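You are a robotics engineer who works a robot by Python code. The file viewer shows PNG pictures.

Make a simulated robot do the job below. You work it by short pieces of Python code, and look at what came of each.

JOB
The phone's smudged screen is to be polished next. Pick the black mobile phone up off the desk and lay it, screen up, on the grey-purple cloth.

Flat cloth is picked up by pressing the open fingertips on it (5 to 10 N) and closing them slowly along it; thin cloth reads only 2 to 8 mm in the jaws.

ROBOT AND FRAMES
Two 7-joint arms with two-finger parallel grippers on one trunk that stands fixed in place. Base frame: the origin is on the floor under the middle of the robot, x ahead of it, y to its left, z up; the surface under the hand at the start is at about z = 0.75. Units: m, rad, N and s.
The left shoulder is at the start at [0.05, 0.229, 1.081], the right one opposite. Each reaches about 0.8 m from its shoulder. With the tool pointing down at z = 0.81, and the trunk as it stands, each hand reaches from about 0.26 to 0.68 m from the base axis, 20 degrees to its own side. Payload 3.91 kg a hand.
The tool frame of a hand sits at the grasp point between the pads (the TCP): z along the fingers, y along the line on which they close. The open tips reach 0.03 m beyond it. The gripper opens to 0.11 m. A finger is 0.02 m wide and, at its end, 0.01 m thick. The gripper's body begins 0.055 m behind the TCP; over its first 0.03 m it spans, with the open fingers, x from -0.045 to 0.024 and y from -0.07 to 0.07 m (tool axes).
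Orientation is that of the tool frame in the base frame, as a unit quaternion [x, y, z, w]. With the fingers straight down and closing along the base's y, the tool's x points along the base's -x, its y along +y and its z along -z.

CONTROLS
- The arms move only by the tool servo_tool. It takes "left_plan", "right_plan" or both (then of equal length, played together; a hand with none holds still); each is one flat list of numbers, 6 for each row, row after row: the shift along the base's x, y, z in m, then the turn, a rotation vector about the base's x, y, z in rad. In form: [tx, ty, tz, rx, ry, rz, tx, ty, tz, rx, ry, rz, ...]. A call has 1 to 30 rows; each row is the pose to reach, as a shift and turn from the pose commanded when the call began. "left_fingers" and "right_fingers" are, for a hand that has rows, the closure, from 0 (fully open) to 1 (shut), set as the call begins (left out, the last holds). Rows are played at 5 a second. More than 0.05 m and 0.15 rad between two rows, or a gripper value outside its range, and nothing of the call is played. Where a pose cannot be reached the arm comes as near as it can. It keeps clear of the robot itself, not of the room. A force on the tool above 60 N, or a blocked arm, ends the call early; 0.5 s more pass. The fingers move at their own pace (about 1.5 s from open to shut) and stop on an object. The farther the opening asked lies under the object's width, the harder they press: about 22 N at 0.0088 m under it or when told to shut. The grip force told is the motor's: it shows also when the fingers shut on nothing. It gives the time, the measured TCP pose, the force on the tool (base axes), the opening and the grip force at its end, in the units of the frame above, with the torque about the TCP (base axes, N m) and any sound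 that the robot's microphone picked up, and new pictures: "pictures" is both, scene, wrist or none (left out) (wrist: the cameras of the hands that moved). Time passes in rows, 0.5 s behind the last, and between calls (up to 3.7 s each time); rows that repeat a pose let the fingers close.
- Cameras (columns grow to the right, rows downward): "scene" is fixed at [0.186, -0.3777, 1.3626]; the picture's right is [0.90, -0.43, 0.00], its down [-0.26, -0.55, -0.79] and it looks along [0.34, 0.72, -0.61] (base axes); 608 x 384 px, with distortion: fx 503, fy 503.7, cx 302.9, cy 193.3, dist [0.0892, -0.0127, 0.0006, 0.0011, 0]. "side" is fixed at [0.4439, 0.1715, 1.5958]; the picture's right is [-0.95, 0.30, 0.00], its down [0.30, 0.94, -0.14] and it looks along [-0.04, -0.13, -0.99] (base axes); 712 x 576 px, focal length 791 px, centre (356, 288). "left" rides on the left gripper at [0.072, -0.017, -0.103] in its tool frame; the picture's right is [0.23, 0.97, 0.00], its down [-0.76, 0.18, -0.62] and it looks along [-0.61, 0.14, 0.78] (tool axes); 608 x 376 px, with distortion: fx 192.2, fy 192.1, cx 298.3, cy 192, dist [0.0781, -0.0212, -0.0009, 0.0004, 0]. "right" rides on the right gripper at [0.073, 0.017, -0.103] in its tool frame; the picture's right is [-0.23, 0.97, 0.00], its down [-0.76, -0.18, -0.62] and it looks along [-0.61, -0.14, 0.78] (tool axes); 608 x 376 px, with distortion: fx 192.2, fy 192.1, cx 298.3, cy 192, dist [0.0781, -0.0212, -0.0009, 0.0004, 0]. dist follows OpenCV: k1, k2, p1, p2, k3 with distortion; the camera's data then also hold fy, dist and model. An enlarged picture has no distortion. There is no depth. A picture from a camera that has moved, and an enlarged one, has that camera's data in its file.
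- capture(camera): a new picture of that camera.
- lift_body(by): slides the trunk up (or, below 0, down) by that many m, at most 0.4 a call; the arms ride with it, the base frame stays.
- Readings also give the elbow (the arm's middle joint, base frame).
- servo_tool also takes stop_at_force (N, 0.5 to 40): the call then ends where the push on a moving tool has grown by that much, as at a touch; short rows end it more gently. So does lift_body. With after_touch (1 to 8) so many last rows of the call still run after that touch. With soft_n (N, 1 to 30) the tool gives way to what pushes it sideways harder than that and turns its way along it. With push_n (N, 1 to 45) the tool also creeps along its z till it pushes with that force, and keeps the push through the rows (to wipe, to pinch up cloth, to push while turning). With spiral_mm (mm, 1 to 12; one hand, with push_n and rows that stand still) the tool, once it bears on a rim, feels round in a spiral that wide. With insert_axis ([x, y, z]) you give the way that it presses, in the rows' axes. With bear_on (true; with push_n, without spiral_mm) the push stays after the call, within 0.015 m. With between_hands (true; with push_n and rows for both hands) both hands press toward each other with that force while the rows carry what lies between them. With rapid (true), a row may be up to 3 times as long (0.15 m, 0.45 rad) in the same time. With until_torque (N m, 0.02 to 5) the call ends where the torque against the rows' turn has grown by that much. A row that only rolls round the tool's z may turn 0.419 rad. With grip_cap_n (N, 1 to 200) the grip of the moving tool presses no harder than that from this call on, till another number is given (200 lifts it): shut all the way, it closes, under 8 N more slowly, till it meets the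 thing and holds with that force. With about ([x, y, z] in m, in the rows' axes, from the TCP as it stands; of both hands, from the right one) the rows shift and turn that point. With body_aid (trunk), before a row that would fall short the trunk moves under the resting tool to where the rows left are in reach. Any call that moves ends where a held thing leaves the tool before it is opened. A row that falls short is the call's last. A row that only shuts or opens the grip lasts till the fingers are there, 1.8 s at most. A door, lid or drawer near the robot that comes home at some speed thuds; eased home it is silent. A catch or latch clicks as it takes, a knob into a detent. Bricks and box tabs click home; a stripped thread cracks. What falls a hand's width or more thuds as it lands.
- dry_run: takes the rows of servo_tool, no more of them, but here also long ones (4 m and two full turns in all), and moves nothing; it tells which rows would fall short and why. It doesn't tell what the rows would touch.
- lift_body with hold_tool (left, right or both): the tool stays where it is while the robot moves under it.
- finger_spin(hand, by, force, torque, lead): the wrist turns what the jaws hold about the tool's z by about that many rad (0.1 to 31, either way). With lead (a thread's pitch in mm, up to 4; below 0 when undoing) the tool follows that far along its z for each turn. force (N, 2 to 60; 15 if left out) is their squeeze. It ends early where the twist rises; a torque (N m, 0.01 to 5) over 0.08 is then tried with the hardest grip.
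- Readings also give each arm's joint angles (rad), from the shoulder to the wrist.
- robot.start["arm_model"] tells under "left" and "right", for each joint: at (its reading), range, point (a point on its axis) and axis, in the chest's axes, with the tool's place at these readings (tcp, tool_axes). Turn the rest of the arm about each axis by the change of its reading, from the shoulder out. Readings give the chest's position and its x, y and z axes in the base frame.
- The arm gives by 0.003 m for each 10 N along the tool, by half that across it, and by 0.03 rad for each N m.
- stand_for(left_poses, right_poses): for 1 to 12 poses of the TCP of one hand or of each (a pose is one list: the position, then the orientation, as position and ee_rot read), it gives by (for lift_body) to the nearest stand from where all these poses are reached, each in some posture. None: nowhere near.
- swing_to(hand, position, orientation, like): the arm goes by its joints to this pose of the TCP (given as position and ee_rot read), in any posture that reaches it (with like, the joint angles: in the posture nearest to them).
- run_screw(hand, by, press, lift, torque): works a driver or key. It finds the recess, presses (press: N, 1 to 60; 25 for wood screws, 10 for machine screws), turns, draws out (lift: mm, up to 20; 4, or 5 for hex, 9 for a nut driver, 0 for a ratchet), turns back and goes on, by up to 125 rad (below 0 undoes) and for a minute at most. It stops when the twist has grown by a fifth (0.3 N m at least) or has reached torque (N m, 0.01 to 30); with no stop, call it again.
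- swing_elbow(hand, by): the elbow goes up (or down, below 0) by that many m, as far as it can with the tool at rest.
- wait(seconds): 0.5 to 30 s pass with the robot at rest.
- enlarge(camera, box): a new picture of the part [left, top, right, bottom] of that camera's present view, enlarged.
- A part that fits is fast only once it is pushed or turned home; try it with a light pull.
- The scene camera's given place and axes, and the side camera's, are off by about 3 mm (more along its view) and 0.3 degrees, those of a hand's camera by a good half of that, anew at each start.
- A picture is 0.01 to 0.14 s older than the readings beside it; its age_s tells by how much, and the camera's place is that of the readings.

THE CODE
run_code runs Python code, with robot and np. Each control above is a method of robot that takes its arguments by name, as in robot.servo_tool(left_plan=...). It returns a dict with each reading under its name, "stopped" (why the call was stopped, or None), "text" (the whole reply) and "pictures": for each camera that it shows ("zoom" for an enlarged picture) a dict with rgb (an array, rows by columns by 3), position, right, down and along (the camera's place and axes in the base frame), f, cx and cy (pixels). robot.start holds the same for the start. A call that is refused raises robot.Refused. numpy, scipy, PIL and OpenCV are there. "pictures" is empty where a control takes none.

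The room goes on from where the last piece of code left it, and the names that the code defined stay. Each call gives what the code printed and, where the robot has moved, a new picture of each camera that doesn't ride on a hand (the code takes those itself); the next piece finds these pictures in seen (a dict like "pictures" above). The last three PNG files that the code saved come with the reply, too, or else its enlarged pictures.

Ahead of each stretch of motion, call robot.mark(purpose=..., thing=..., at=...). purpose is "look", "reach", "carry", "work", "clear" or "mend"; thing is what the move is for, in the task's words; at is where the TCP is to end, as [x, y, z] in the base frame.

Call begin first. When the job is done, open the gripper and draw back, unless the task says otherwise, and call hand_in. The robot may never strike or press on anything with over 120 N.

Request:
begin()

```text
The code runs in /workdir/runs/start0.
t: 0.0
left_position: [0.5067, 0.2731, 0.9549]
left_ee_rot: [0.0, 1.0, 0.0, 0.0]
left_force: [-0.3, -0.3, 0.6]
left_torque: [0.0, 0.0, -0.02]
left_gripper_width: 0.1101
left_gripper_force: 0.1
left_joint angles: [1.265, 0.744, -0.904, 1.546, 1.312, -2.011, 0.67]
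left_elbow: [0.2806, 0.4311, 1.0221]
right_position: [0.5245, -0.075, 0.985]
right_ee_rot: [0.0, 1.0, 0.001, 0.001]
right_force: [-0.9, 0.1, 0.0]
right_torque: [0.01, -0.04, -0.02]
right_gripper_width: 0.1103
right_gripper_force: 0.0
right_joint angles: [1.597, 0.311, -1.299, 1.309, -1.62, 1.847, -2.147]
right_elbow: [0.349, -0.3045, 1.0943]
trunk travel left (down, up): [-0.301, 0.202]
chest position: [-0.0005, -0.0001, 1.0803]
chest axes: [[1.0, 0.0, 0.0], [0.0, 1.0, 0.0], [0.0, 0.0, 1.0]]
at 0 s; pictures: scene, side
```

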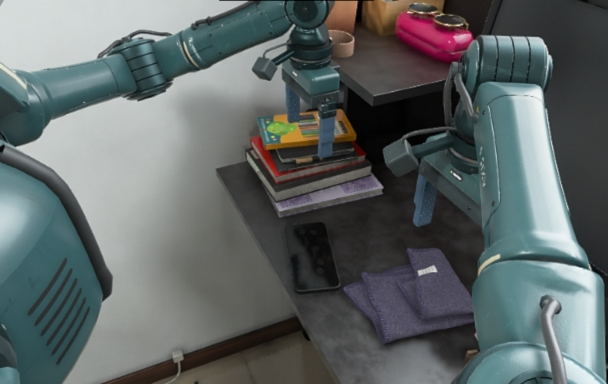

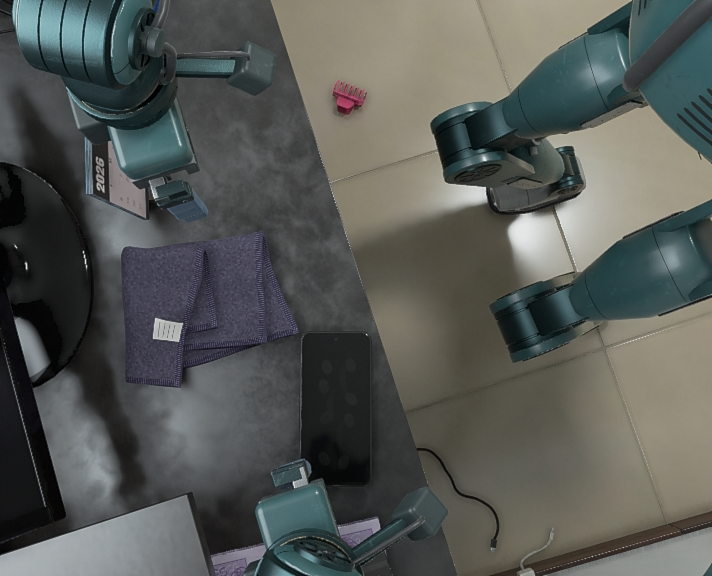

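```python
from PIL import Image
print(robot.start.keys())
print({k:(v if k!='rgb' else v.shape) for k,v in robot.start['pictures']['side'].items()})
print({k:(v if k!='rgb' else v.shape) for k,v in robot.start['pictures']['scene'].items()})
z1=robot.enlarge(camera='side',box=[250,310,430,510])
z2=robot.enlarge(camera='scene',box=[260,200,380,310])
z3=robot.enlarge(camera='scene',box=[330,230,490,360])
for i,z in enumerate([z1,z2,z3]):
    p=z['pictures']['zoom']; print({k:(v if k!='rgb' else v.shape) for k,v in p.items()})
    Image.fromarray(p['rgb']).save(f'z{i}.png')
```

```text
dict_keys(['stopped', 'text', 't', 'left_position', 'left_ee_rot', 'left_force', 'left_torque', 'left_gripper_width', 'left_gripper_force', 'left_joint angles', 'left_elbow', 'right_position', 'right_ee_rot', 'right_force', 'right_torque', 'right_gripper_width', 'right_gripper_force', 'right_joint angles', 'right_elbow', 'trunk travel left (down, up)', 'chest position', 'chest axes', 'pictures', 'arm_model'])
{'position': array([0.4439, 0.1715, 1.5958]), 'right': array([-0.9527,  0.3039,  0.    ]), 'down': array([ 0.3011,  0.9439, -0.1356]), 'along': array([-0.0412, -0.1292, -0.9908]), 'f': 791.3, 'cx': 356.0, 'cy': 288.0, 'age_s': 0.028, 'rgb': (576, 712, 3)}
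{'position': array([ 0.186 , -0.3777,  1.3626]), 'right': array([ 0.9032, -0.4293,  0.    ]), 'down': array([-0.2619, -0.5509, -0.7924]), 'along': array([ 0.3402,  0.7156, -0.61  ]), 'f': 503.0, 'cx': 302.9, 'cy': 193.3, 'fy': 503.7, 'dist': array([ 0.0892, -0.0127,  0.0006,  0.0011,  0.    ]), 'model': 'radial', 'age_s': 0.025, 'rgb': (384, 608, 3)}
{'position': array([0.4439, 0.1715, 1.5958]), 'right': array([-0.9527,  0.3039,  0.    ]), 'down': array([ 0.3011,  0.9439, -0.1356]), 'along': array([-0.0412, -0.1292, -0.9908]), 'f': 2278.9, 'cx': 402.1, 'cy': -63.4, 'age_s': 0.028, 'rgb': (576, 712, 3)}
{'position': array([ 0.186 , -0.3777,  1.3626]), 'right': array([ 0.9032, -0.4293,  0.    ]), 'down': array([-0.2619, -0.5509, -0.7924]), 'along': array([ 0.3402,  0.7156, -0.61  ]), 'f': 1768.1, 'cx': 244.2, 'cy': -23.5, 'age_s': 0.025, 'rgb': (384, 608, 3)}
{'position': array([ 0.186 , -0.3777,  1.3626]), 'right': array([ 0.9032, -0.4293,  0.    ]), 'down': array([-0.2619, -0.5509, -0.7924]), 'along': array([ 0.3402,  0.7156, -0.61  ]), 'f': 1501.0, 'cx': -11.5, 'cy': -107.8, 'age_s': 0.025, 'rgb': (384, 608, 3)}
at 0 s; pictures: z0.png, z1.png, z2.png
```

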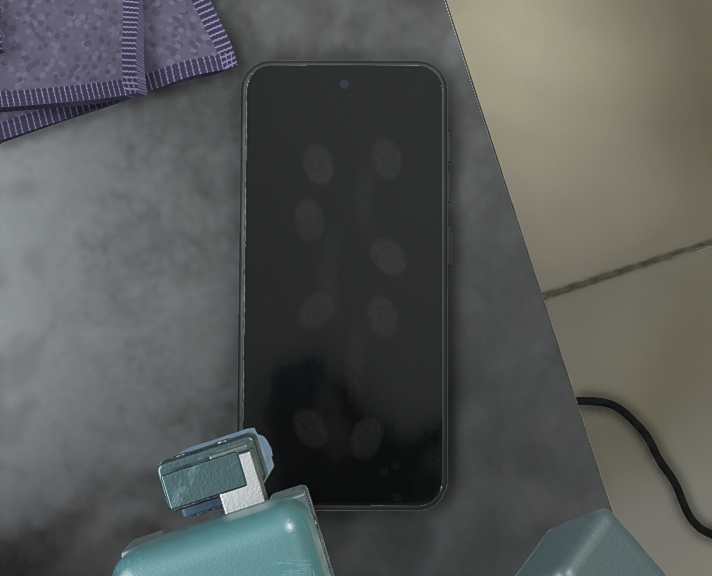

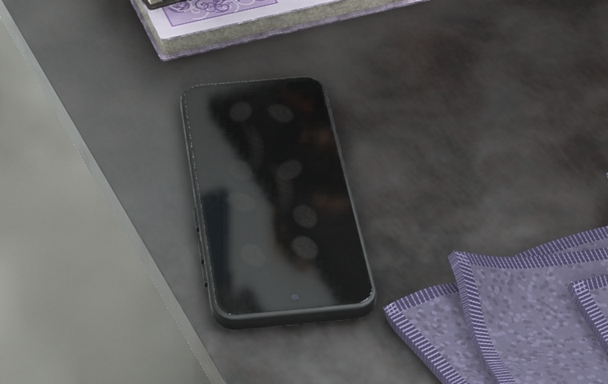

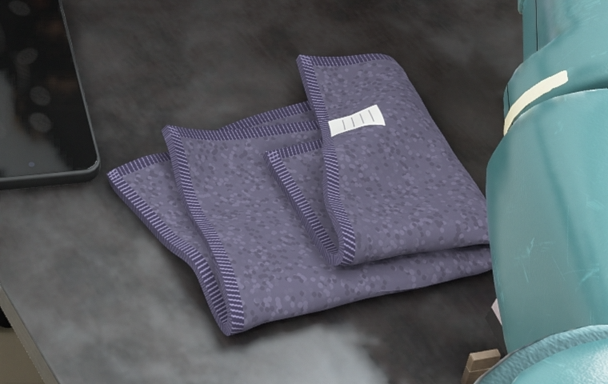

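```python
P1,P2,P3=[z['pictures']['zoom'] for z in (z1,z2,z3)]
import cv2
def ray(p,u,v):
    if 'dist' in p and p['dist'] is not None:
        K=np.array([[p['f'],0,p['cx']],[0,p.get('fy',p['f']),p['cy']],[0,0,1]])
        x,y=cv2.undistortPoints(np.array([[[u,v]]],float),K,np.array(p['dist']))[0,0]
    else:
        x,y=(u-p['cx'])/p['f'],(v-p['cy'])/p['f']
    d=np.array(p['right'])*x+np.array(p['down'])*y+np.array(p['along'])
    return np.array(p['position']),d/np.linalg.norm(d)
def atz(p,u,v,z):
    o,d=ray(p,u,v); return o+d*(z-o[2])/d[2]
def tri(*obs):
    A=np.zeros((3,3));b=np.zeros(3);R=[ray(*o) for o in obs]
    for o,d in R:
        M=np.eye(3)-np.outer(d,d);A+=M;b+=M@o
    x=np.linalg.solve(A,b)
    return x.round(4),[round(float(np.linalg.norm(np.cross(x-o,d))),4) for o,d in R]
print('cam hole',tri((P1,344.5,84.5),(P2,295,297)))
print('smudge',tri((P1,318,163),(P2,305,247)),tri((P1,366,437),(P2,240,111)),tri((P1,310,428),(P2,281,113)))
print('cloth corner',tri((P1,237,66),(P2,384,309)))
z4=robot.enlarge(camera='side',box=[100,210,320,400]);P4=z4['pictures']['zoom']
Image.fromarray(P4['rgb']).save('z4.png')
z5=robot.enlarge(camera='scene',box=[280,255,350,305]);P5=z5['pictures']['zoom']
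Image.fromarray(P5['rgb']).save('z5.png')
c=robot.capture(camera='left');PL=c['pictures']['left']
c=robot.capture(camera='right');PR=c['pictures']['right']
Image.fromarray(np.vstack([PL['rgb'],PR['rgb']])).save('w.png')
```

```text
cam hole (array([0.4445, 0.1085, 0.7545]), [0.0015, 0.0015])
smudge (array([0.4624, 0.1332, 0.7559]), [0.0017, 0.0017]) (array([0.4754, 0.2324, 0.7558]), [0.0016, 0.0016]) (array([0.494 , 0.2232, 0.7548]), [0.0013, 0.0013])
cloth corner (array([0.4806, 0.0894, 0.7485]), [0.0016, 0.0016])
at 0 s; pictures: z4.png, z5.png, w.png
```

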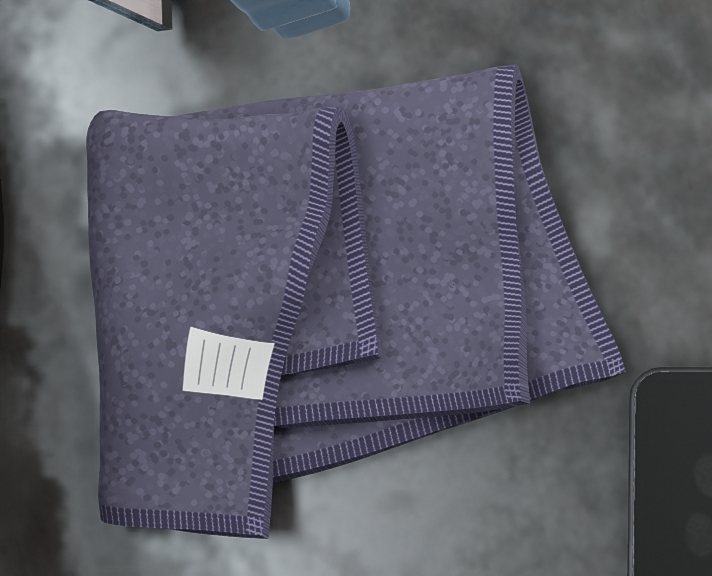

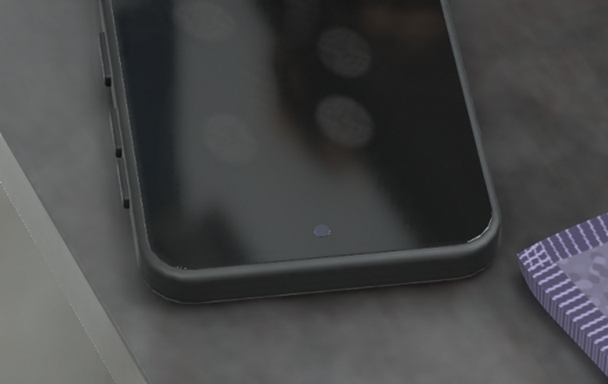

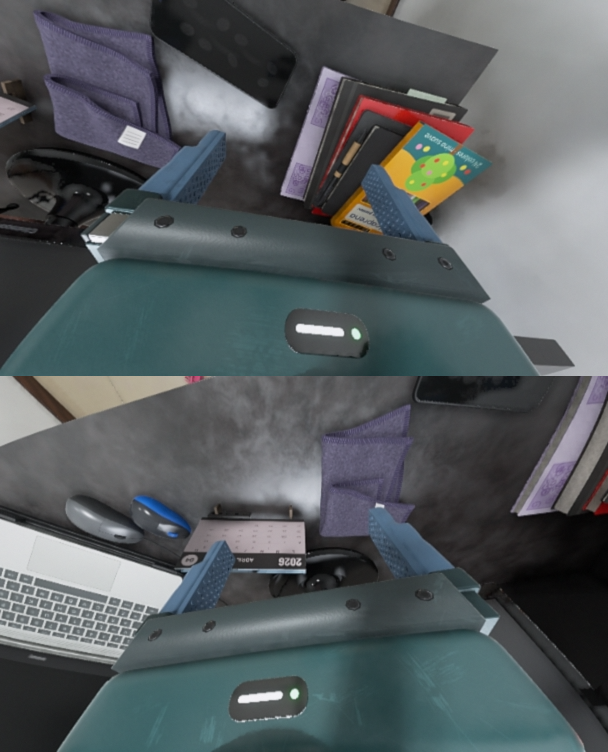

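```python
pairs={'c1 bottom corner':((623,372),(108,175)),'c2':((529,402),(165,128)),'c3':((378,355),(267,153)),'c4':((267,537),(299,56)),
'fold1 front':((514,66),(233,331)),'fold2':((340,110),(346,260)),'label a':((191,327),(385,124)),'label b':((183,390),(377,105)),'label c':((274,344),(332,136)),'label d':((264,399),(329,121)),'far corner':((101,521),(388,56))}
for k,(a,b) in pairs.items(): print(k,tri((P4,*a),(P3,*b)))
print('back corner',atz(P4,92,115,.76))
zt=.755
for n,(u,v) in {'L1':(241,110),'L2':(238,420),'R1':(448,110),'R2':(448,470),'T':(344,61),'B':(344,510),'btn0':(450,130),'btn1':(450,265)}.items(): print(n,atz(P1,u,v,zt).round(4))
zl=robot.enlarge(camera='left',box=[20,0,320,186]);PZL=zl['pictures']['zoom'];Image.fromarray(PZL['rgb']).save('zl.png')
zr=robot.enlarge(camera='right',box=[280,10,460,180]);PZR=zr['pictures']['zoom'];Image.fromarray(PZR['rgb']).save('zr.png')
z6=robot.enlarge(camera='scene',box=[370,280,480,355]);P6=z6['pictures']['zoom'];Image.fromarray(P6['rgb']).save('z6.png')
print(robot.start['arm_model'])
```

```text
c1 bottom corner (array([0.4811, 0.089 , 0.7483]), [0.0017, 0.0017])
c2 (array([0.5149, 0.0905, 0.7678]), [0.0008, 0.0008])
c3 (array([0.5608, 0.0582, 0.7587]), [0.0014, 0.0014])
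c4 (array([0.614 , 0.1075, 0.7659]), [0.001, 0.001])
fold1 front (array([ 0.4855, -0.0272,  0.7526]), [0.0019, 0.0019])
fold2 (array([ 0.5478, -0.0266,  0.7718]), [0.001, 0.001])
label a (array([0.6155, 0.0328, 0.7805]), [0.0017, 0.0017])
label b (array([0.6258, 0.0515, 0.773 ]), [0.0015, 0.0015])
label c (array([0.5922, 0.0453, 0.77  ]), [0.0016, 0.0016])
label d (array([0.6026, 0.0612, 0.7617]), [0.0012, 0.0012])
far corner (array([0.6646, 0.0863, 0.764 ]), [0.004, 0.004])
back corner [ 0.63432972 -0.05490097  0.76      ]
L1 [0.4851 0.1053 0.755 ]
L2 [0.5192 0.212  0.755 ]
R1 [0.4124 0.1285 0.755 ]
R2 [0.4522 0.252  0.755 ]
T [0.4435 0.0995 0.755 ]
B [0.4922 0.254  0.755 ]
btn0 [0.414  0.1357 0.755 ]
btn1 [0.4291 0.1825 0.755 ]
{'left': {'at': [1.26571, 0.74421, -0.90338, 1.54706, 1.31249, -2.0101, 0.66951], 'range': [[-1.15192, 2.96706], [-0.40143, 2.56563], [-2.56563, 2.56563], [0.03491, 2.51327], [-2.86234, 2.86234], [-2.00713, 2.00713], [-3.00197, 3.00197]], 'point': [[0.05, 0.1646, 0.0], [0.05, 0.229, 0.0], [0.1153, 0.292, -0.0205], [0.2814, 0.4274, -0.0599], [0.3632, 0.3874, -0.0237], [0.508, 0.2728, 0.0631], [0.508, 0.2728, 0.0081]], 'axis': [[0.0, -1.0, 0.0], [0.3003, 0.0, 0.9538], [-0.7016, -0.6774, 0.2209], [0.1641, -0.4553, -0.8751], [-0.7098, 0.5615, -0.4252], [-0.6204, -0.7843, -0.0001], [0.0, -0.0001, 1.0]], 'slides': [False, False, False, False, False, False, False], 'tcp': [0.508, 0.2728, -0.1269], 'tool_axes': [[-1.0, -0.0003, 0.0], [-0.0003, 1.0, 0.0001], [0.0, 0.0001, -1.0]]}, 'right': {'at': [1.5968, 0.31102, -1.29905, 1.30935, -1.62001, 1.84726, -2.14675], 'range': [[-1.15192, 2.96706], [-0.40143, 2.56563], [-2.56563, 2.56563], [0.03491, 2.51327], [-2.86234, 2.86234], [-2.00713, 2.00713], [-3.00197, 3.00197]], 'point': [[0.05, -0.1646, 0.0], [0.05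, -0.229, 0.0], [0.1385, -0.2575, 0.0023], [0.3508, -0.3055, 0.0132], [0.418, -0.2387, 0.0385], [0.5249, -0.0741, 0.0941], [0.5249, -0.0741, 0.0391]], 'axis': [[0.0, -1.0, 0.0], [0.026, 0.0, -0.9997], [0.9517, -0.3059, 0.0248], [-0.1071, -0.2555, 0.9608], [0.5239, 0.8069, 0.273], [-0.8387, 0.5446, 0.0], [0.0, 0.0001, -1.0]], 'slides': [False, False, False, False, False, False, False], 'tcp': [0.5249, -0.0741, -0.0959], 'tool_axes': [[-1.0, -0.0001, 0.0], [-0.0001, 1.0, 0.0001], [0.0, 0.0001, -1.0]]}}
at 0 s; pictures: zl.png, zr.png, z6.png
```

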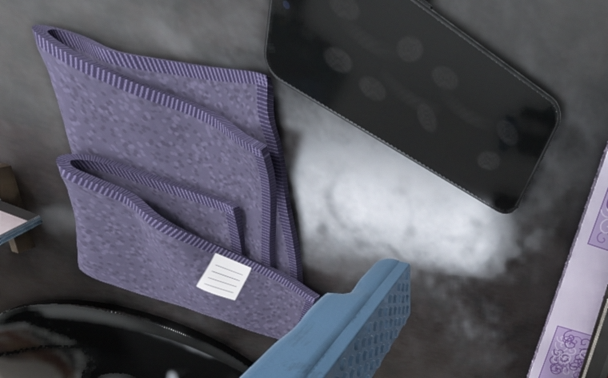

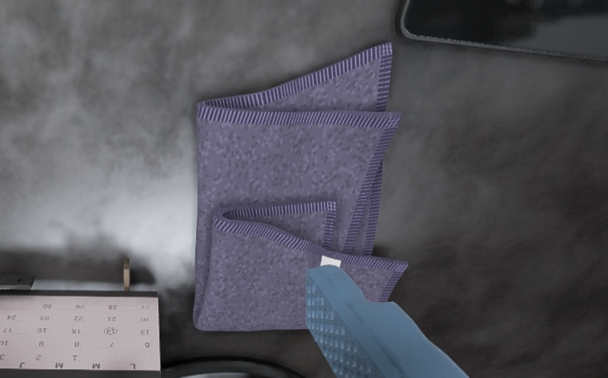

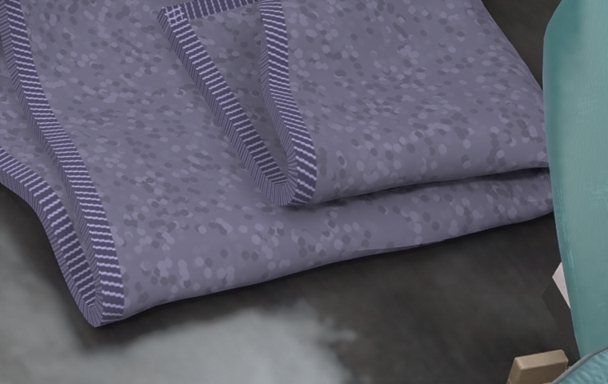

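```python
from scipy.spatial.transform import Rotation as Rot
for n,(u,v) in {'laptop front-left':(178,194),'hinge left':(125,283),'hinge':(0,260),'monitor base':(320,175)}.items(): print(n,atz(PR,u,v,.76).round(3))
ax=np.array([0.0487,0.1545,0]);ax/=np.linalg.norm(ax)
cen=atz(P1,343.5,285.5,.757);print(cen,ax)
g=cen+0.010*ax
yaw=np.arctan2(ax[1],ax[0]);print(np.degrees(yaw),g)
R0=Rot.from_quat([0,1,0,0])
def q(y): return (Rot.from_rotvec([0,0,y])*R0).as_quat().tolist()
p0=np.array(robot.start['left_position'])
way=[([g[0],g[1],.84],yaw),([g[0],g[1],.78],yaw),([g[0],g[1],.85],yaw),([.565,.025,.85],-.17),([.565,.025,.79],-.17)]
lp=[];rp=[]
for p,y in way: lp+=list(np.array(p)-p0)+[0,0,y]; rp+=[-0.01,-.12,0,0,0,0]
print(robot.dry_run(left_plan=[float(x) for x in lp],right_plan=rp)['text'])
z=robot.enlarge(camera='scene',box=[304,0,608,384]);Image.fromarray(z['pictures']['zoom']['rgb']).save('a.png')
```

```text
laptop front-left [ 0.654 -0.373  0.76 ]
hinge left [ 0.95  -0.756  0.76 ]
hinge [ 0.757 -0.992  0.76 ]
monitor base [ 0.674 -0.065  0.76 ]
[0.46827586 0.17771639 0.757     ] [0.30062908 0.95374114 0.        ]
72.50460878529613 [0.47128215 0.1872538  0.757     ]
every row is in reach
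at 0 s; pictures: scene, side, a.png
```

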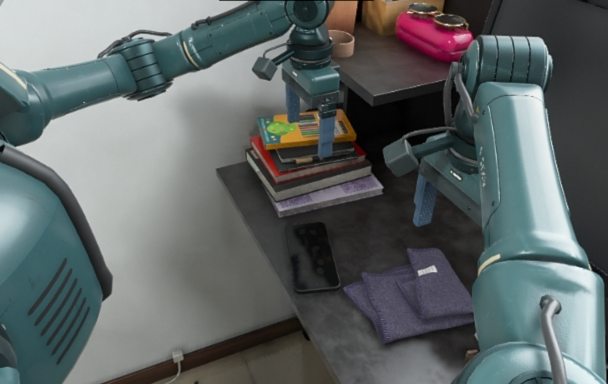

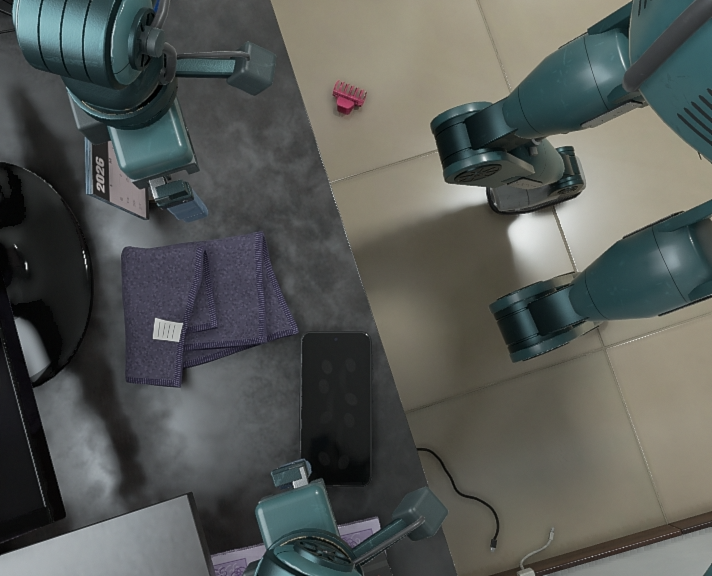

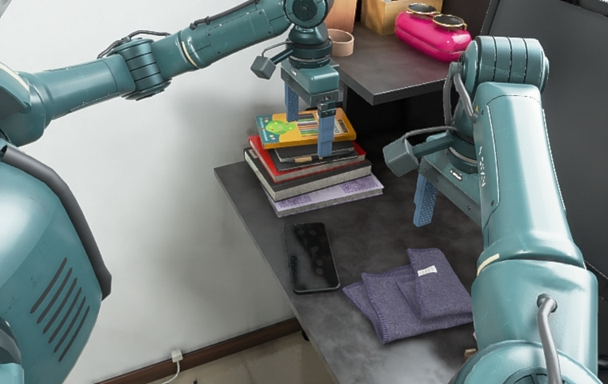

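```python
def ss(t): t=np.clip(t,0,1); return t*t*(3-2*t)
pre=np.array([g[0],g[1],.822])
N=14;lp=[];rp=[]
for i in range(1,N+1):
    t=i/N;d=pre-p0
    lp+=[d[0]*ss(t/.85),d[1]*ss(t/.85),d[2]*ss(t),0,0,yaw*ss(t)]
    rp+=[-0.01*ss(t),-.12*ss(t),0,0,0,0]
lp=[float(x) for x in lp];rp=[float(x) for x in rp]
robot.mark(purpose='reach',thing='black mobile phone',at=pre.tolist())
r=robot.servo_tool(left_plan=lp,right_plan=rp,left_fingers=0.1,pictures='wrist')
print(r['text'])
PL2=r['pictures']['left'];Image.fromarray(PL2['rgb']).save('l2.png')
z=robot.enlarge(camera='left',box=[130,10,470,250]);PZ2=z['pictures']['zoom'];Image.fromarray(PZ2['rgb']).save('zl2.png')
```

```text
t: 3.3
left_position: [0.4735, 0.1875, 0.8206]
left_ee_rot: [-0.591, 0.807, 0.001, 0.001]
left_force: [0.2, -0.4, 0.2]
left_torque: [0.0, 0.01, -0.02]
left_gripper_width: 0.0988
left_gripper_force: 0.2
left_joint angles: [1.141, 0.703, -1.213, 1.71, 1.258, -1.682, 2.196]
left_elbow: [0.2788, 0.4156, 0.9858]
right_position: [0.5139, -0.193, 0.9854]
right_ee_rot: [0.0, 1.0, 0.001, 0.001]
right_force: [-1.0, 0.2, 0.4]
right_torque: [-0.04, 0.0, -0.01]
right_gripper_width: 0.1103
right_gripper_force: 0.1
right_joint angles: [1.662, 0.653, -1.407, 1.492, -1.515, 1.794, -2.29]
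right_elbow: [0.3066, -0.3999, 1.1072]
left joints allow a turn about the tool's z of: [5.236, -0.873]
right joints allow a turn about the tool's z of: [5.236, -0.698]
trunk travel left (down, up): [-0.301, 0.202]
chest position: [-0.0005, -0.0001, 1.0803]
chest axes: [[1.0, 0.0, 0.0], [0.0, 1.0, 0.0], [0.0, 0.0, 1.0]]
at 3 s; pictures: scene, side, l2.png, zl2.png
```

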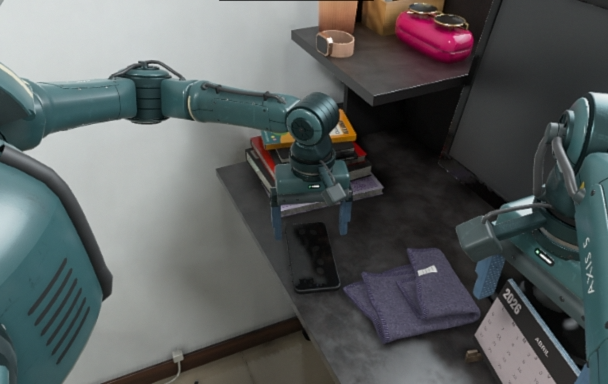

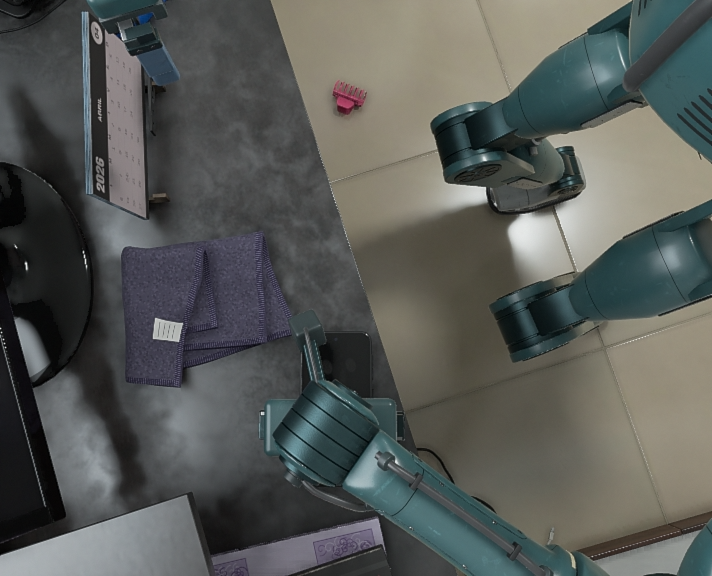

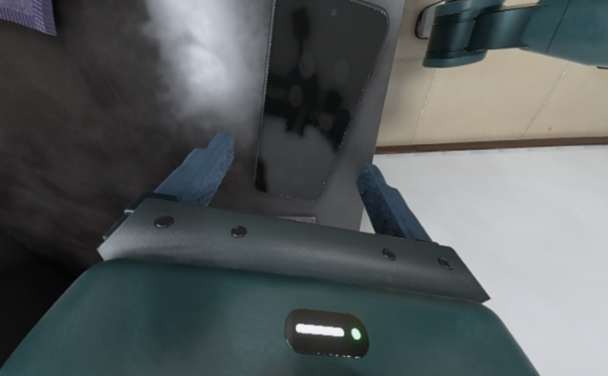

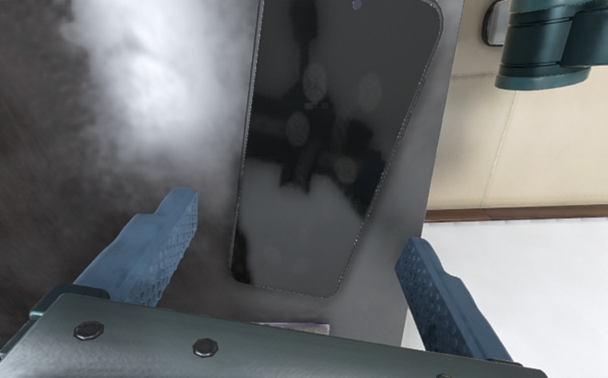

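```python
def proj(p,X):
    X=np.atleast_2d(X)-np.array(p['position'])
    x=X@p['right']/(X@p['along']);y=X@p['down']/(X@p['along'])
    if 'dist' in p:
        k1,k2,p1,p2,k3=p['dist'];r2=x*x+y*y;s=1+k1*r2+k2*r2**2+k3*r2**3
        x,y=x*s+2*p1*x*y+p2*(r2+2*x*x),y*s+p1*(r2+2*y*y)+2*p2*x*y
    return np.stack([x*p['f']+p['cx'],y*p.get('fy',p['f'])+p['cy']],1)
sd=np.array([-ax[1],ax[0],0])
def ortho(p,z,c=cen,a=ax,s=sd,W=.06,H=.1,res=.00025):
    u=np.arange(-W,W,res);v=np.arange(-H,H,res);U,V=np.meshgrid(u,v)
    X=np.array([c[0],c[1],z])+U.reshape(-1,1)*s+V.reshape(-1,1)*a
    m=proj(p,X).reshape(*U.shape,2).astype(np.float32)
    im=cv2.remap(p['rgb'],m[...,0],m[...,1],cv2.INTER_CUBIC)
    im=(255*(im/255.)**.6).astype(np.uint8)
    im[len(v)//2,::4]=(255,0,0);im[::4,len(u)//2]=(255,0,0)
    return im
z=robot.enlarge(camera='left',box=[220,0,420,215]);PZ3=z['pictures']['zoom']
Image.fromarray(np.hstack([ortho(P1,.757),ortho(PZ3,.757),ortho(PZL,.757)])).save('o.png')
print('hole',tri((PZ2,356,4),(PZL,286,6)),tri((PZ2,356,4),(P2,295,297)))
print('s1',tri((PZ2,315,81),(PZL,338,59)),tri((PZ2,315,81),(P2,305,247)))
print('s2',tri((PZ2,297,128),(PZL,372,87)),tri((PZ2,297,128),(P2,305,216)))
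print('s3',tri((PZ2,346,169),(PZL,410,49)),tri((PZ2,346,169),(P2,243,203)))
z=robot.enlarge(camera='left',box=[335,20,415,140]);PZ4=z['pictures']['zoom'];Image.fromarray(PZ4['rgb']).save('b.png')
```

```text
hole (array([0.4461, 0.1073, 0.7584]), [0.0007, 0.0007]) (array([0.4439, 0.1077, 0.7553]), [0.0014, 0.0014])
s1 (array([0.4633, 0.1317, 0.7569]), [0.0005, 0.0005]) (array([0.4616, 0.1324, 0.7566]), [0.0014, 0.0014])
s2 (array([0.4726, 0.1502, 0.7572]), [0.0002, 0.0002]) (array([0.4713, 0.1514, 0.7555]), [0.0015, 0.0015])
s3 (array([0.4492, 0.1719, 0.7573]), [0.0007, 0.0007]) (array([0.4478, 0.1731, 0.7547]), [0.0006, 0.0006])
at 3 s; pictures: o.png, b.png
```

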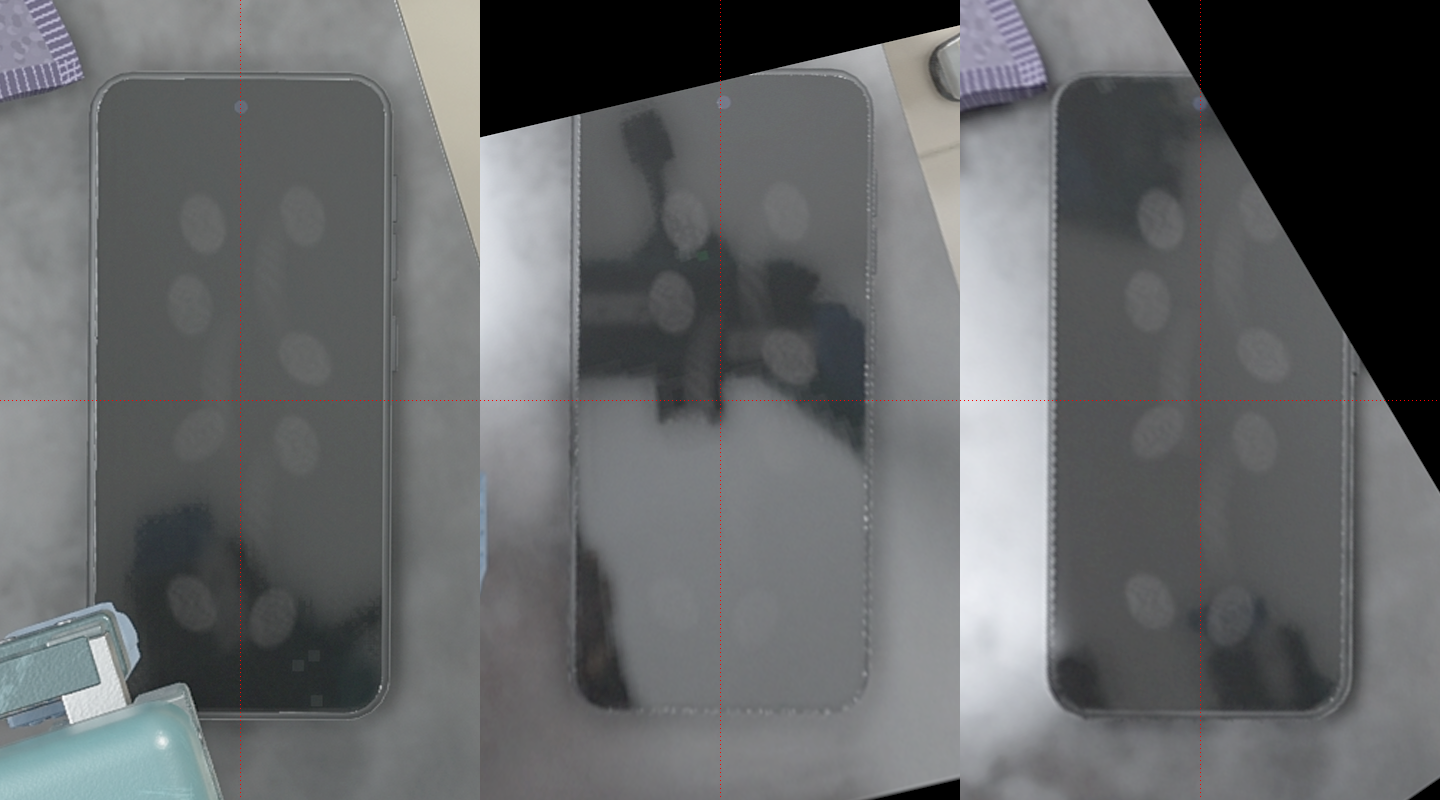

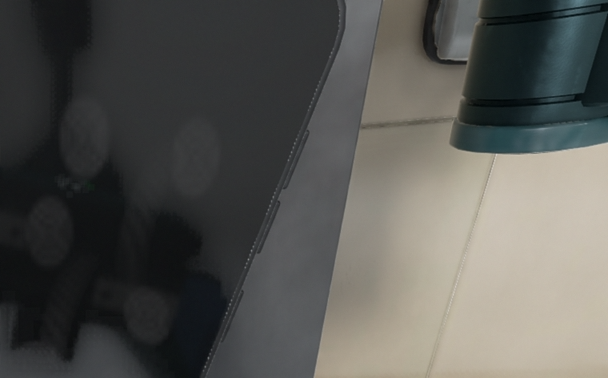

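```python
cur=np.array(r['left_position']);tg=np.array([g[0],g[1],.779]);d=tg-cur
lp=[]
for f in (.2,.4,.6,.8,.93,1): lp+=[d[0]*min(1,f*2),d[1]*min(1,f*2),d[2]*f,0,0,0]
robot.mark(purpose='reach',thing='black mobile phone',at=tg.tolist())
r=robot.servo_tool(left_plan=[float(x) for x in lp],stop_at_force=3,pictures='wrist')
print(r['text'])
Image.fromarray(r['pictures']['left']['rgb']).save('l.png')
z=robot.enlarge(camera='scene',box=[255,205,375,305]);Image.fromarray(z['pictures']['zoom']['rgb']).save('s.png')
```

```text
t: 5.9
left_position: [0.4704, 0.1871, 0.7801]
left_ee_rot: [-0.59, 0.807, 0.0, 0.001]
left_force: [-0.3, 1.0, -0.3]
left_torque: [-0.02, 0.0, 0.02]
left_gripper_width: 0.0987
left_gripper_force: 0.1
left_joint angles: [1.093, 0.702, -1.267, 1.681, 1.211, -1.592, 2.183]
left_elbow: [0.2746, 0.4151, 0.9682]
right_position: [0.514, -0.1929, 0.9853]
right_ee_rot: [0.0, 1.0, 0.001, 0.001]
right_force: [1.3, -0.4, -0.3]
right_torque: [0.04, -0.04, 0.02]
right_gripper_width: 0.1103
right_gripper_force: 0.1
right_joint angles: [1.662, 0.651, -1.407, 1.491, -1.515, 1.794, -2.29]
right_elbow: [0.3056, -0.4028, 1.1058]
left joints allow a turn about the tool's z of: [5.236, -0.873]
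trunk travel left (down, up): [-0.3, 0.203]
chest position: [-0.0005, -0.0001, 1.0798]
chest axes: [[1.0, 0.0, 0.0001], [0.0, 1.0, 0.0], [-0.0001, 0.0, 1.0]]
stopped in row 6 (left hand): the force on the tool changed by as much as was asked; the commanded pose now lies on the row's line, as far along as the tool got
at 6 s; pictures: scene, side, l.png, s.png
```

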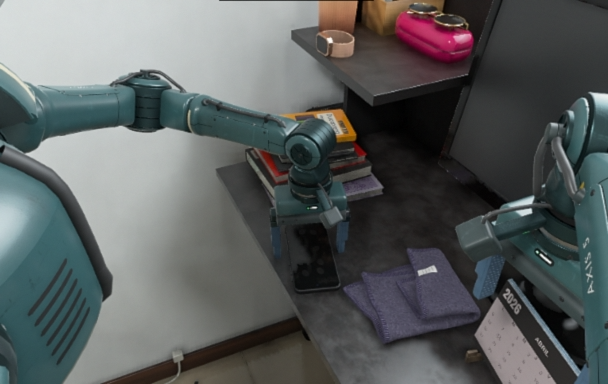

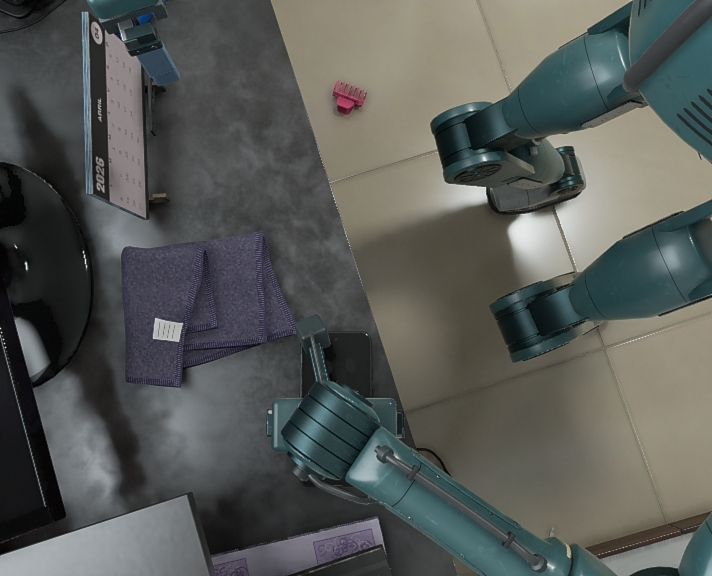

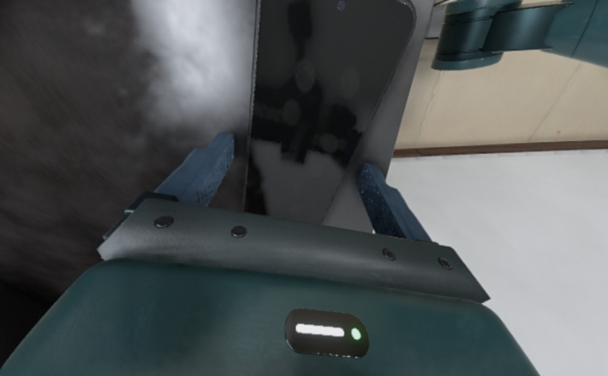

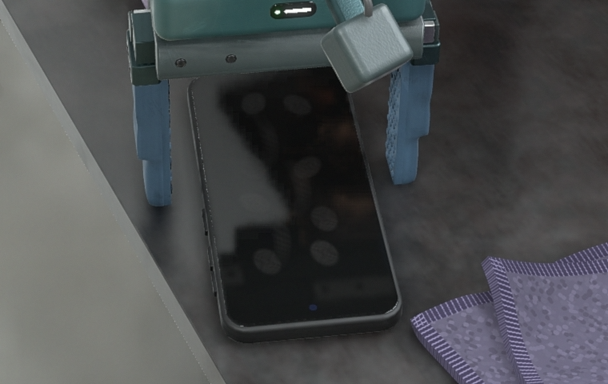

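```python
robot.mark(purpose='reach',thing='black mobile phone',at=list(r['left_position']))
r=robot.servo_tool(left_plan=[0,0,0,0,0,0],left_fingers=1.0,grip_cap_n=20,pictures='wrist')
print(r['text'])
Image.fromarray(r['pictures']['left']['rgb']).save('l.png')
z=robot.enlarge(camera='scene',box=[255,205,375,305]);Image.fromarray(z['pictures']['zoom']['rgb']).save('s.png')
# plan the placing on a top view of the cloth
im=P4['rgb'].copy()
def outline(c,yw,z=.77,L=.162,W=.076):
    a=np.array([np.cos(yw),np.sin(yw),0]);s=np.array([-a[1],a[0],0]);c=np.array([c[0],c[1],z])
    return np.array([c+a*L/2*i+s*W/2*j for i,j in((1,1),(1,-1),(-1,-1),(-1,1))])
pc=atz(P4,332,262,.765);print(pc)
cv2.polylines(im,[proj(P4,outline(pc,np.radians(-12),.765)).astype(np.int32)],True,(255,0,0),1)
cv2.polylines(im,[proj(P4,outline(pc+[0,.003,0],np.radians(-22),.765)).astype(np.int32)],True,(0,255,0),1)
Image.fromarray(im).save('plan.png')
```

```text
t: 7.1
left_position: [0.4704, 0.187, 0.7802]
left_ee_rot: [-0.59, 0.807, 0.0, 0.001]
left_force: [0.2, 0.1, -0.2]
left_mean force: [0.36, 0.17, 0.22]
left_torque: [0.02, 0.0, 0.0]
left_gripper_width: 0.0754
left_gripper_force: 21.8
left_joint angles: [1.093, 0.702, -1.267, 1.681, 1.211, -1.59, 2.183]
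left_elbow: [0.2746, 0.4151, 0.9682]
right_position: [0.514, -0.1929, 0.9853]
right_ee_rot: [0.0, 1.0, 0.001, 0.001]
right_force: [-0.6, -0.1, 0.0]
right_mean force: [-0.11, 0.13, -0.18]
right_torque: [0.0, -0.04, -0.02]
right_gripper_width: 0.1103
right_gripper_force: 0.1
right_joint angles: [1.662, 0.651, -1.407, 1.491, -1.515, 1.794, -2.29]
right_elbow: [0.3056, -0.4028, 1.1058]
left joints allow a turn about the tool's z of: [5.236, -0.873]
trunk travel left (down, up): [-0.3, 0.203]
chest position: [-0.0005, -0.0001, 1.0799]
chest axes: [[1.0, 0.0, 0.0], [0.0, 1.0, 0.0], [0.0, 0.0, 1.0]]
[0.56724562 0.02222782 0.765     ]
at 7 s; pictures: scene, side, l.png, s.png, plan.png
```

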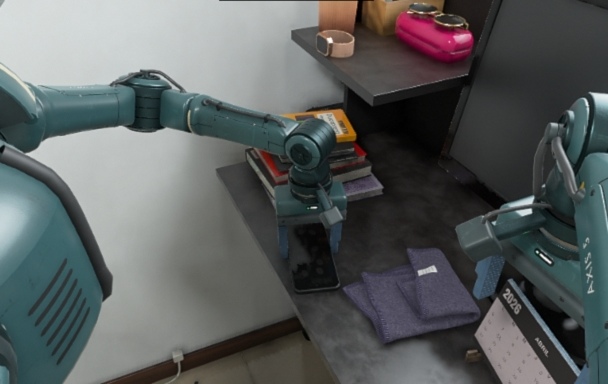

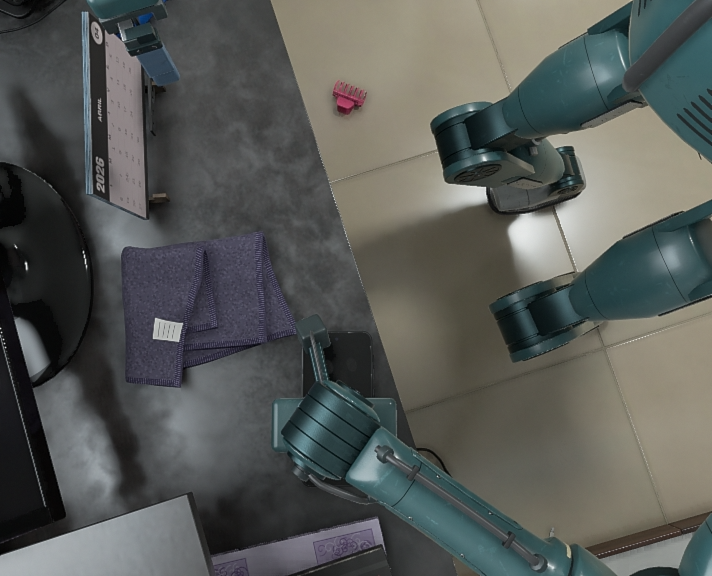

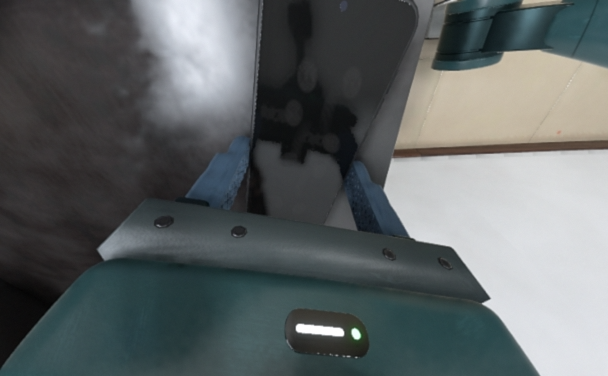

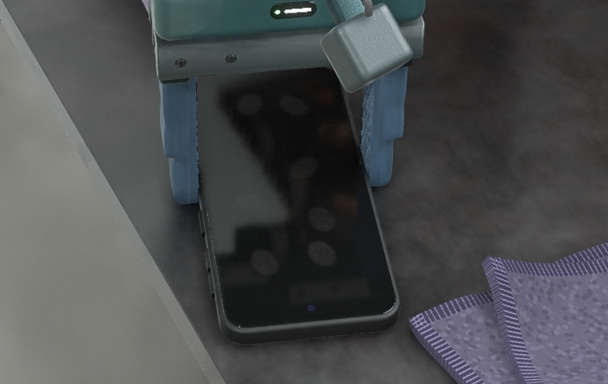

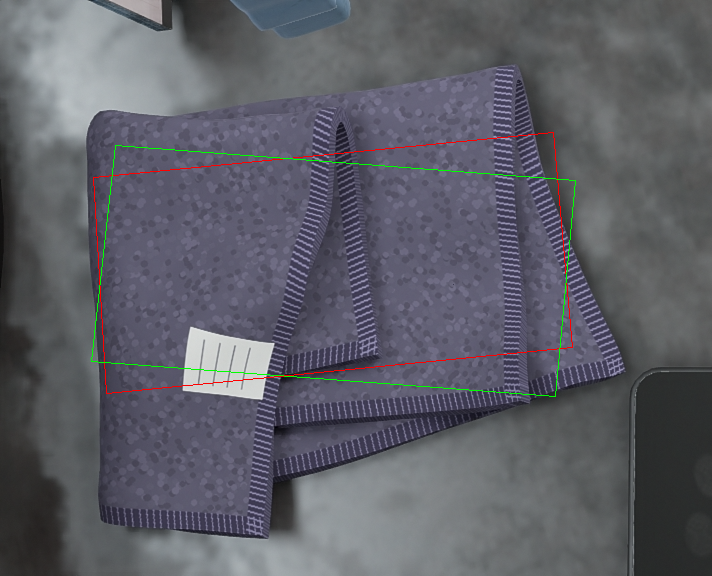

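```python
from scipy.ndimage import gaussian_filter as gf
S=robot.enlarge(camera='scene',box=[335,240,490,350])['pictures']['zoom']
T=robot.enlarge(camera='side',box=[112,225,305,392])['pictures']['zoom']
# tie both cameras to the hand camera's measure of the phone's features
ref=np.array([0.4633,0.1317,0.758])
def tie(p,pold,uv):
    o,d=ray(pold,*uv);e=(ref-o)-d*((ref-o)@d);q=dict(p);q['position']=np.array(p['position'])+e;return q
S2=tie(S,P2,(305,247));T2=tie(T,P1,(318,163))
res=.0005
xs=np.arange(.47,.68,res);ys=np.arange(-.07,.12,res);X,Y=np.meshgrid(xs,ys)
def samp(p,z):
    m=proj(p,np.stack([X.ravel(),Y.ravel(),np.full(X.size,z)],1)).reshape(*X.shape,2).astype(np.float32)
    a=cv2.remap(cv2.cvtColor(p['rgb'],cv2.COLOR_RGB2GRAY).astype(np.float32),m[...,0],m[...,1],cv2.INTER_LINEAR)
    return gf(a,1.2)-gf(a,5)
zs=np.arange(.746,.79,.0005);C=[]
for z in zs:
    a,b=samp(S2,z),samp(T2,z);C.append(gf(a*b,9)/np.sqrt(gf(a*a,9)*gf(b*b,9)+1e-6))
C=np.array(C);Hm=zs[C.argmax(0)];Q=C.max(0)
print('      ',' '.join(f'{x*1000:4.0f}' for x in xs[::20]))
for j in range(0,len(ys),20): print(f'{ys[j]:6.3f}',' '.join(f'{(Hm[j,i]-.75)*1000:4.0f}' if Q[j,i]>.5 else '   .' for i in range(0,len(xs),20)))
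Image.fromarray(S['rgb']).save('s.png')
```

```text
470  480  490  500  510  520  530  540  550  560  570  580  590  600  610  620  630  640  650  660  670  680
-0.070    .    .    .    .   -4    .    .    .    .   26   27   29   30   32    .    .    .    .    .    .    .    .
-0.060    .   -1   -4   -4    .    .    .   24   25   26   27   28   30   32    .    .    .    4    .    .    .    .
-0.050   -0   -2   -3   -4   19   20   22   23   25   26   26    .   -2   -1   -1   20    4    .    .    .    .    .
-0.040   -0   -1   -3   -4   18   19   21   23    .   23   23   -1   21   20   18    .    .    .    .    .    .    .
-0.030    0   -1    .   17    .    .    .    .    .    .    .    .   31   30    .    .   27    .    .    .    .    .
-0.020    0    .    .    .   15   15   14   13    .    .   30    .    .    .    .    .    .    .    .    .    .    .
-0.010   -3   -4    .    .   16   15   14   12    .    .    .    .    .    .   24   23    .    .    .    .    .    .
 0.000   -3   -3    0   18    .   14    .   11    .    .   28    .    .   24   24   23   23   20    .    .    .    .
 0.010   -4   -4    5    .   15   13   12   11    8    .    .    .    .    .    .    .   24    .   22    .    .    .
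 0.020   -4    1    .    .    .    .    .    .    7   12   34   34   33   32    .    .    .    .   23    .    .    .
 0.030   -3   -3    .    8    .    .    .    .    5   11   11    .    .    .   31   32   30    .    .    .    .    .
 0.040   -3   -4    .    6    7    6    5    5    4   11   11   10   24    .   31   28   25    .    .    .    .    .
 0.050   -3   -4    2    1    7    6    5    4    4   11    .    .   23    .    .   23   25    .    .    .    .    .
 0.060   -3   -4    2    1    .    .    6    5    5    .   40    .    .   14   16    .   24    .    .   22    .    .
 0.070   -4   -3    2    2    3    .    .    .    .    .    .    .   21    .    .    .    .    .    .    .    .    .
 0.080    .    .    .    5   12    .    .    .    .    .    .   21    .    .    3   12   13   16    .    .    .    .
 0.090    .    .    5    6    .    .    .    .    .    .    .    .    .    .    3    .    .    .   30   28   27   26
 0.100    .    .    .    .    .    .    .    .    .    .    .    .    .    4    .   33   32   31   30   29   27   26
 0.110    .    .    8   -3   -3    .    .    .    .    .    9    .   37   36   35   34   32   31   30   29   28   27
at 7 s; pictures: s.png
```

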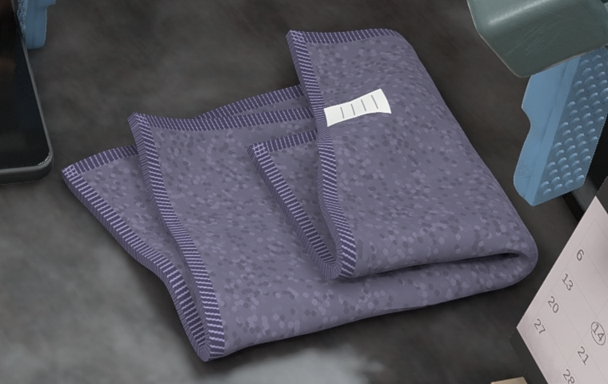

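```python
print('cal top',tri((seen['side'],87,195),(seen['scene'],510,279)),'cal low',tri((seen['side'],148,218),(seen['scene'],475,336)))
yw=np.radians(-14);a2=np.array([np.cos(yw),np.sin(yw),0]);s2=np.array([-a2[1],a2[0],0])
pitch=np.radians(4)
Rd=Rot.from_rotvec(-pitch*s2)*Rot.from_rotvec([0,0,yw-yaw])
pc=np.array([0.568,0.023,0.804])  # phone underside centre when hovering
off=Rd.apply(0.011*ax+[0,0,.03])
hov=pc+off;print(hov)
cur=np.array(r['left_position']);d=hov-cur
N=20;lp=[]
for i in range(1,N+1):
    t=i/N;h=ss((t-.15)/.85)
    zz=.075*ss(t/.35)+(d[2]-.075)*ss((t-.65)/.35)
    lp+=[d[0]*h,d[1]*h,zz]+list(Rd.as_rotvec()*h)
lp=[float(x) for x in lp]
print(np.abs(np.diff(np.array(lp).reshape(-1,6),axis=0)).max(0))
print(robot.dry_run(left_plan=lp)['text'])
Rt=Rd*Rot.from_quat(r['left_ee_rot'])
for x in(-.045,.024): print(hov+[0,0,-.04]+Rt.apply([x,-.07,-.055]))
```

```text
cal top (array([ 0.6251, -0.0816,  0.8729]), [0.0024, 0.0024]) cal low (array([ 0.5983, -0.0767,  0.7639]), [0.0009, 0.0009])
[0.57661672 0.02085161 0.83469424]
[0.00936125 0.01464324 0.0159621  0.00331229 0.00591397 0.13300462]
every row is in reach
[ 0.59921159 -0.0569895   0.85283403]
[ 0.53247973 -0.04014874  0.84790969]
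at 7 s; pictures: scene, side
```

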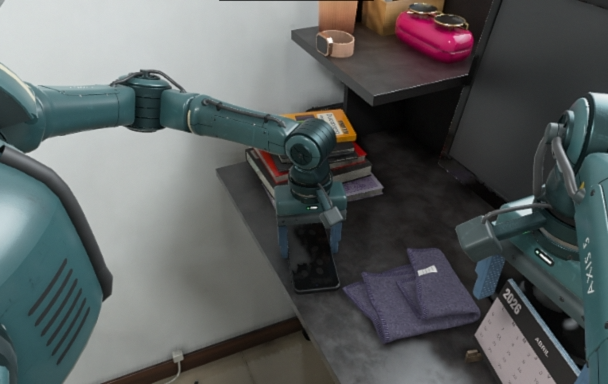

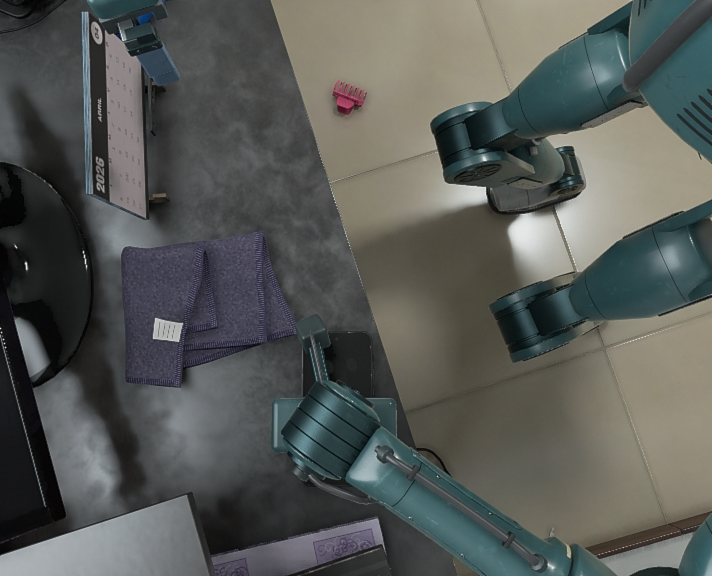

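```python
robot.mark(purpose='carry',thing='black mobile phone',at=hov.tolist())
r=robot.servo_tool(left_plan=lp,pictures='wrist')
print(r['text'])
Image.fromarray(r['pictures']['left']['rgb']).save('l.png')
z=robot.enlarge(camera='scene',box=[330,200,520,360]);Image.fromarray(z['pictures']['zoom']['rgb']).save('s.png')
z=robot.enlarge(camera='right',box=[340,30,540,200]);Image.fromarray(z['pictures']['zoom']['rgb']).save('r.png')
```

```text
t: 11.4
left_position: [0.5776, 0.0203, 0.8342]
left_ee_rot: [0.119, 0.992, -0.006, 0.035]
left_force: [0.7, 0.9, -1.6]
left_torque: [0.01, 0.0, 0.0]
left_gripper_width: 0.0754
left_gripper_force: 21.8
left_joint angles: [1.36, 0.099, -1.365, 0.99, 1.255, -1.548, 0.623]
left_elbow: [0.3527, 0.2428, 1.0198]
right_position: [0.5141, -0.1928, 0.9852]
right_ee_rot: [0.0, 1.0, 0.001, 0.001]
right_force: [0.5, -0.3, 0.5]
right_torque: [0.0, 0.0, -0.01]
right_gripper_width: 0.1103
right_gripper_force: 0.1
right_joint angles: [1.662, 0.651, -1.407, 1.491, -1.515, 1.796, -2.29]
right_elbow: [0.3056, -0.4028, 1.1058]
left joints allow a turn about the tool's z of: [3.491, -2.443]
trunk travel left (down, up): [-0.3, 0.203]
chest position: [-0.0005, 0.0006, 1.0801]
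chest axes: [[1.0, 0.0, -0.0002], [0.0, 1.0, -0.0001], [0.0002, 0.0001, 1.0]]
at 11 s; pictures: scene, side, l.png, s.png, r.png
```

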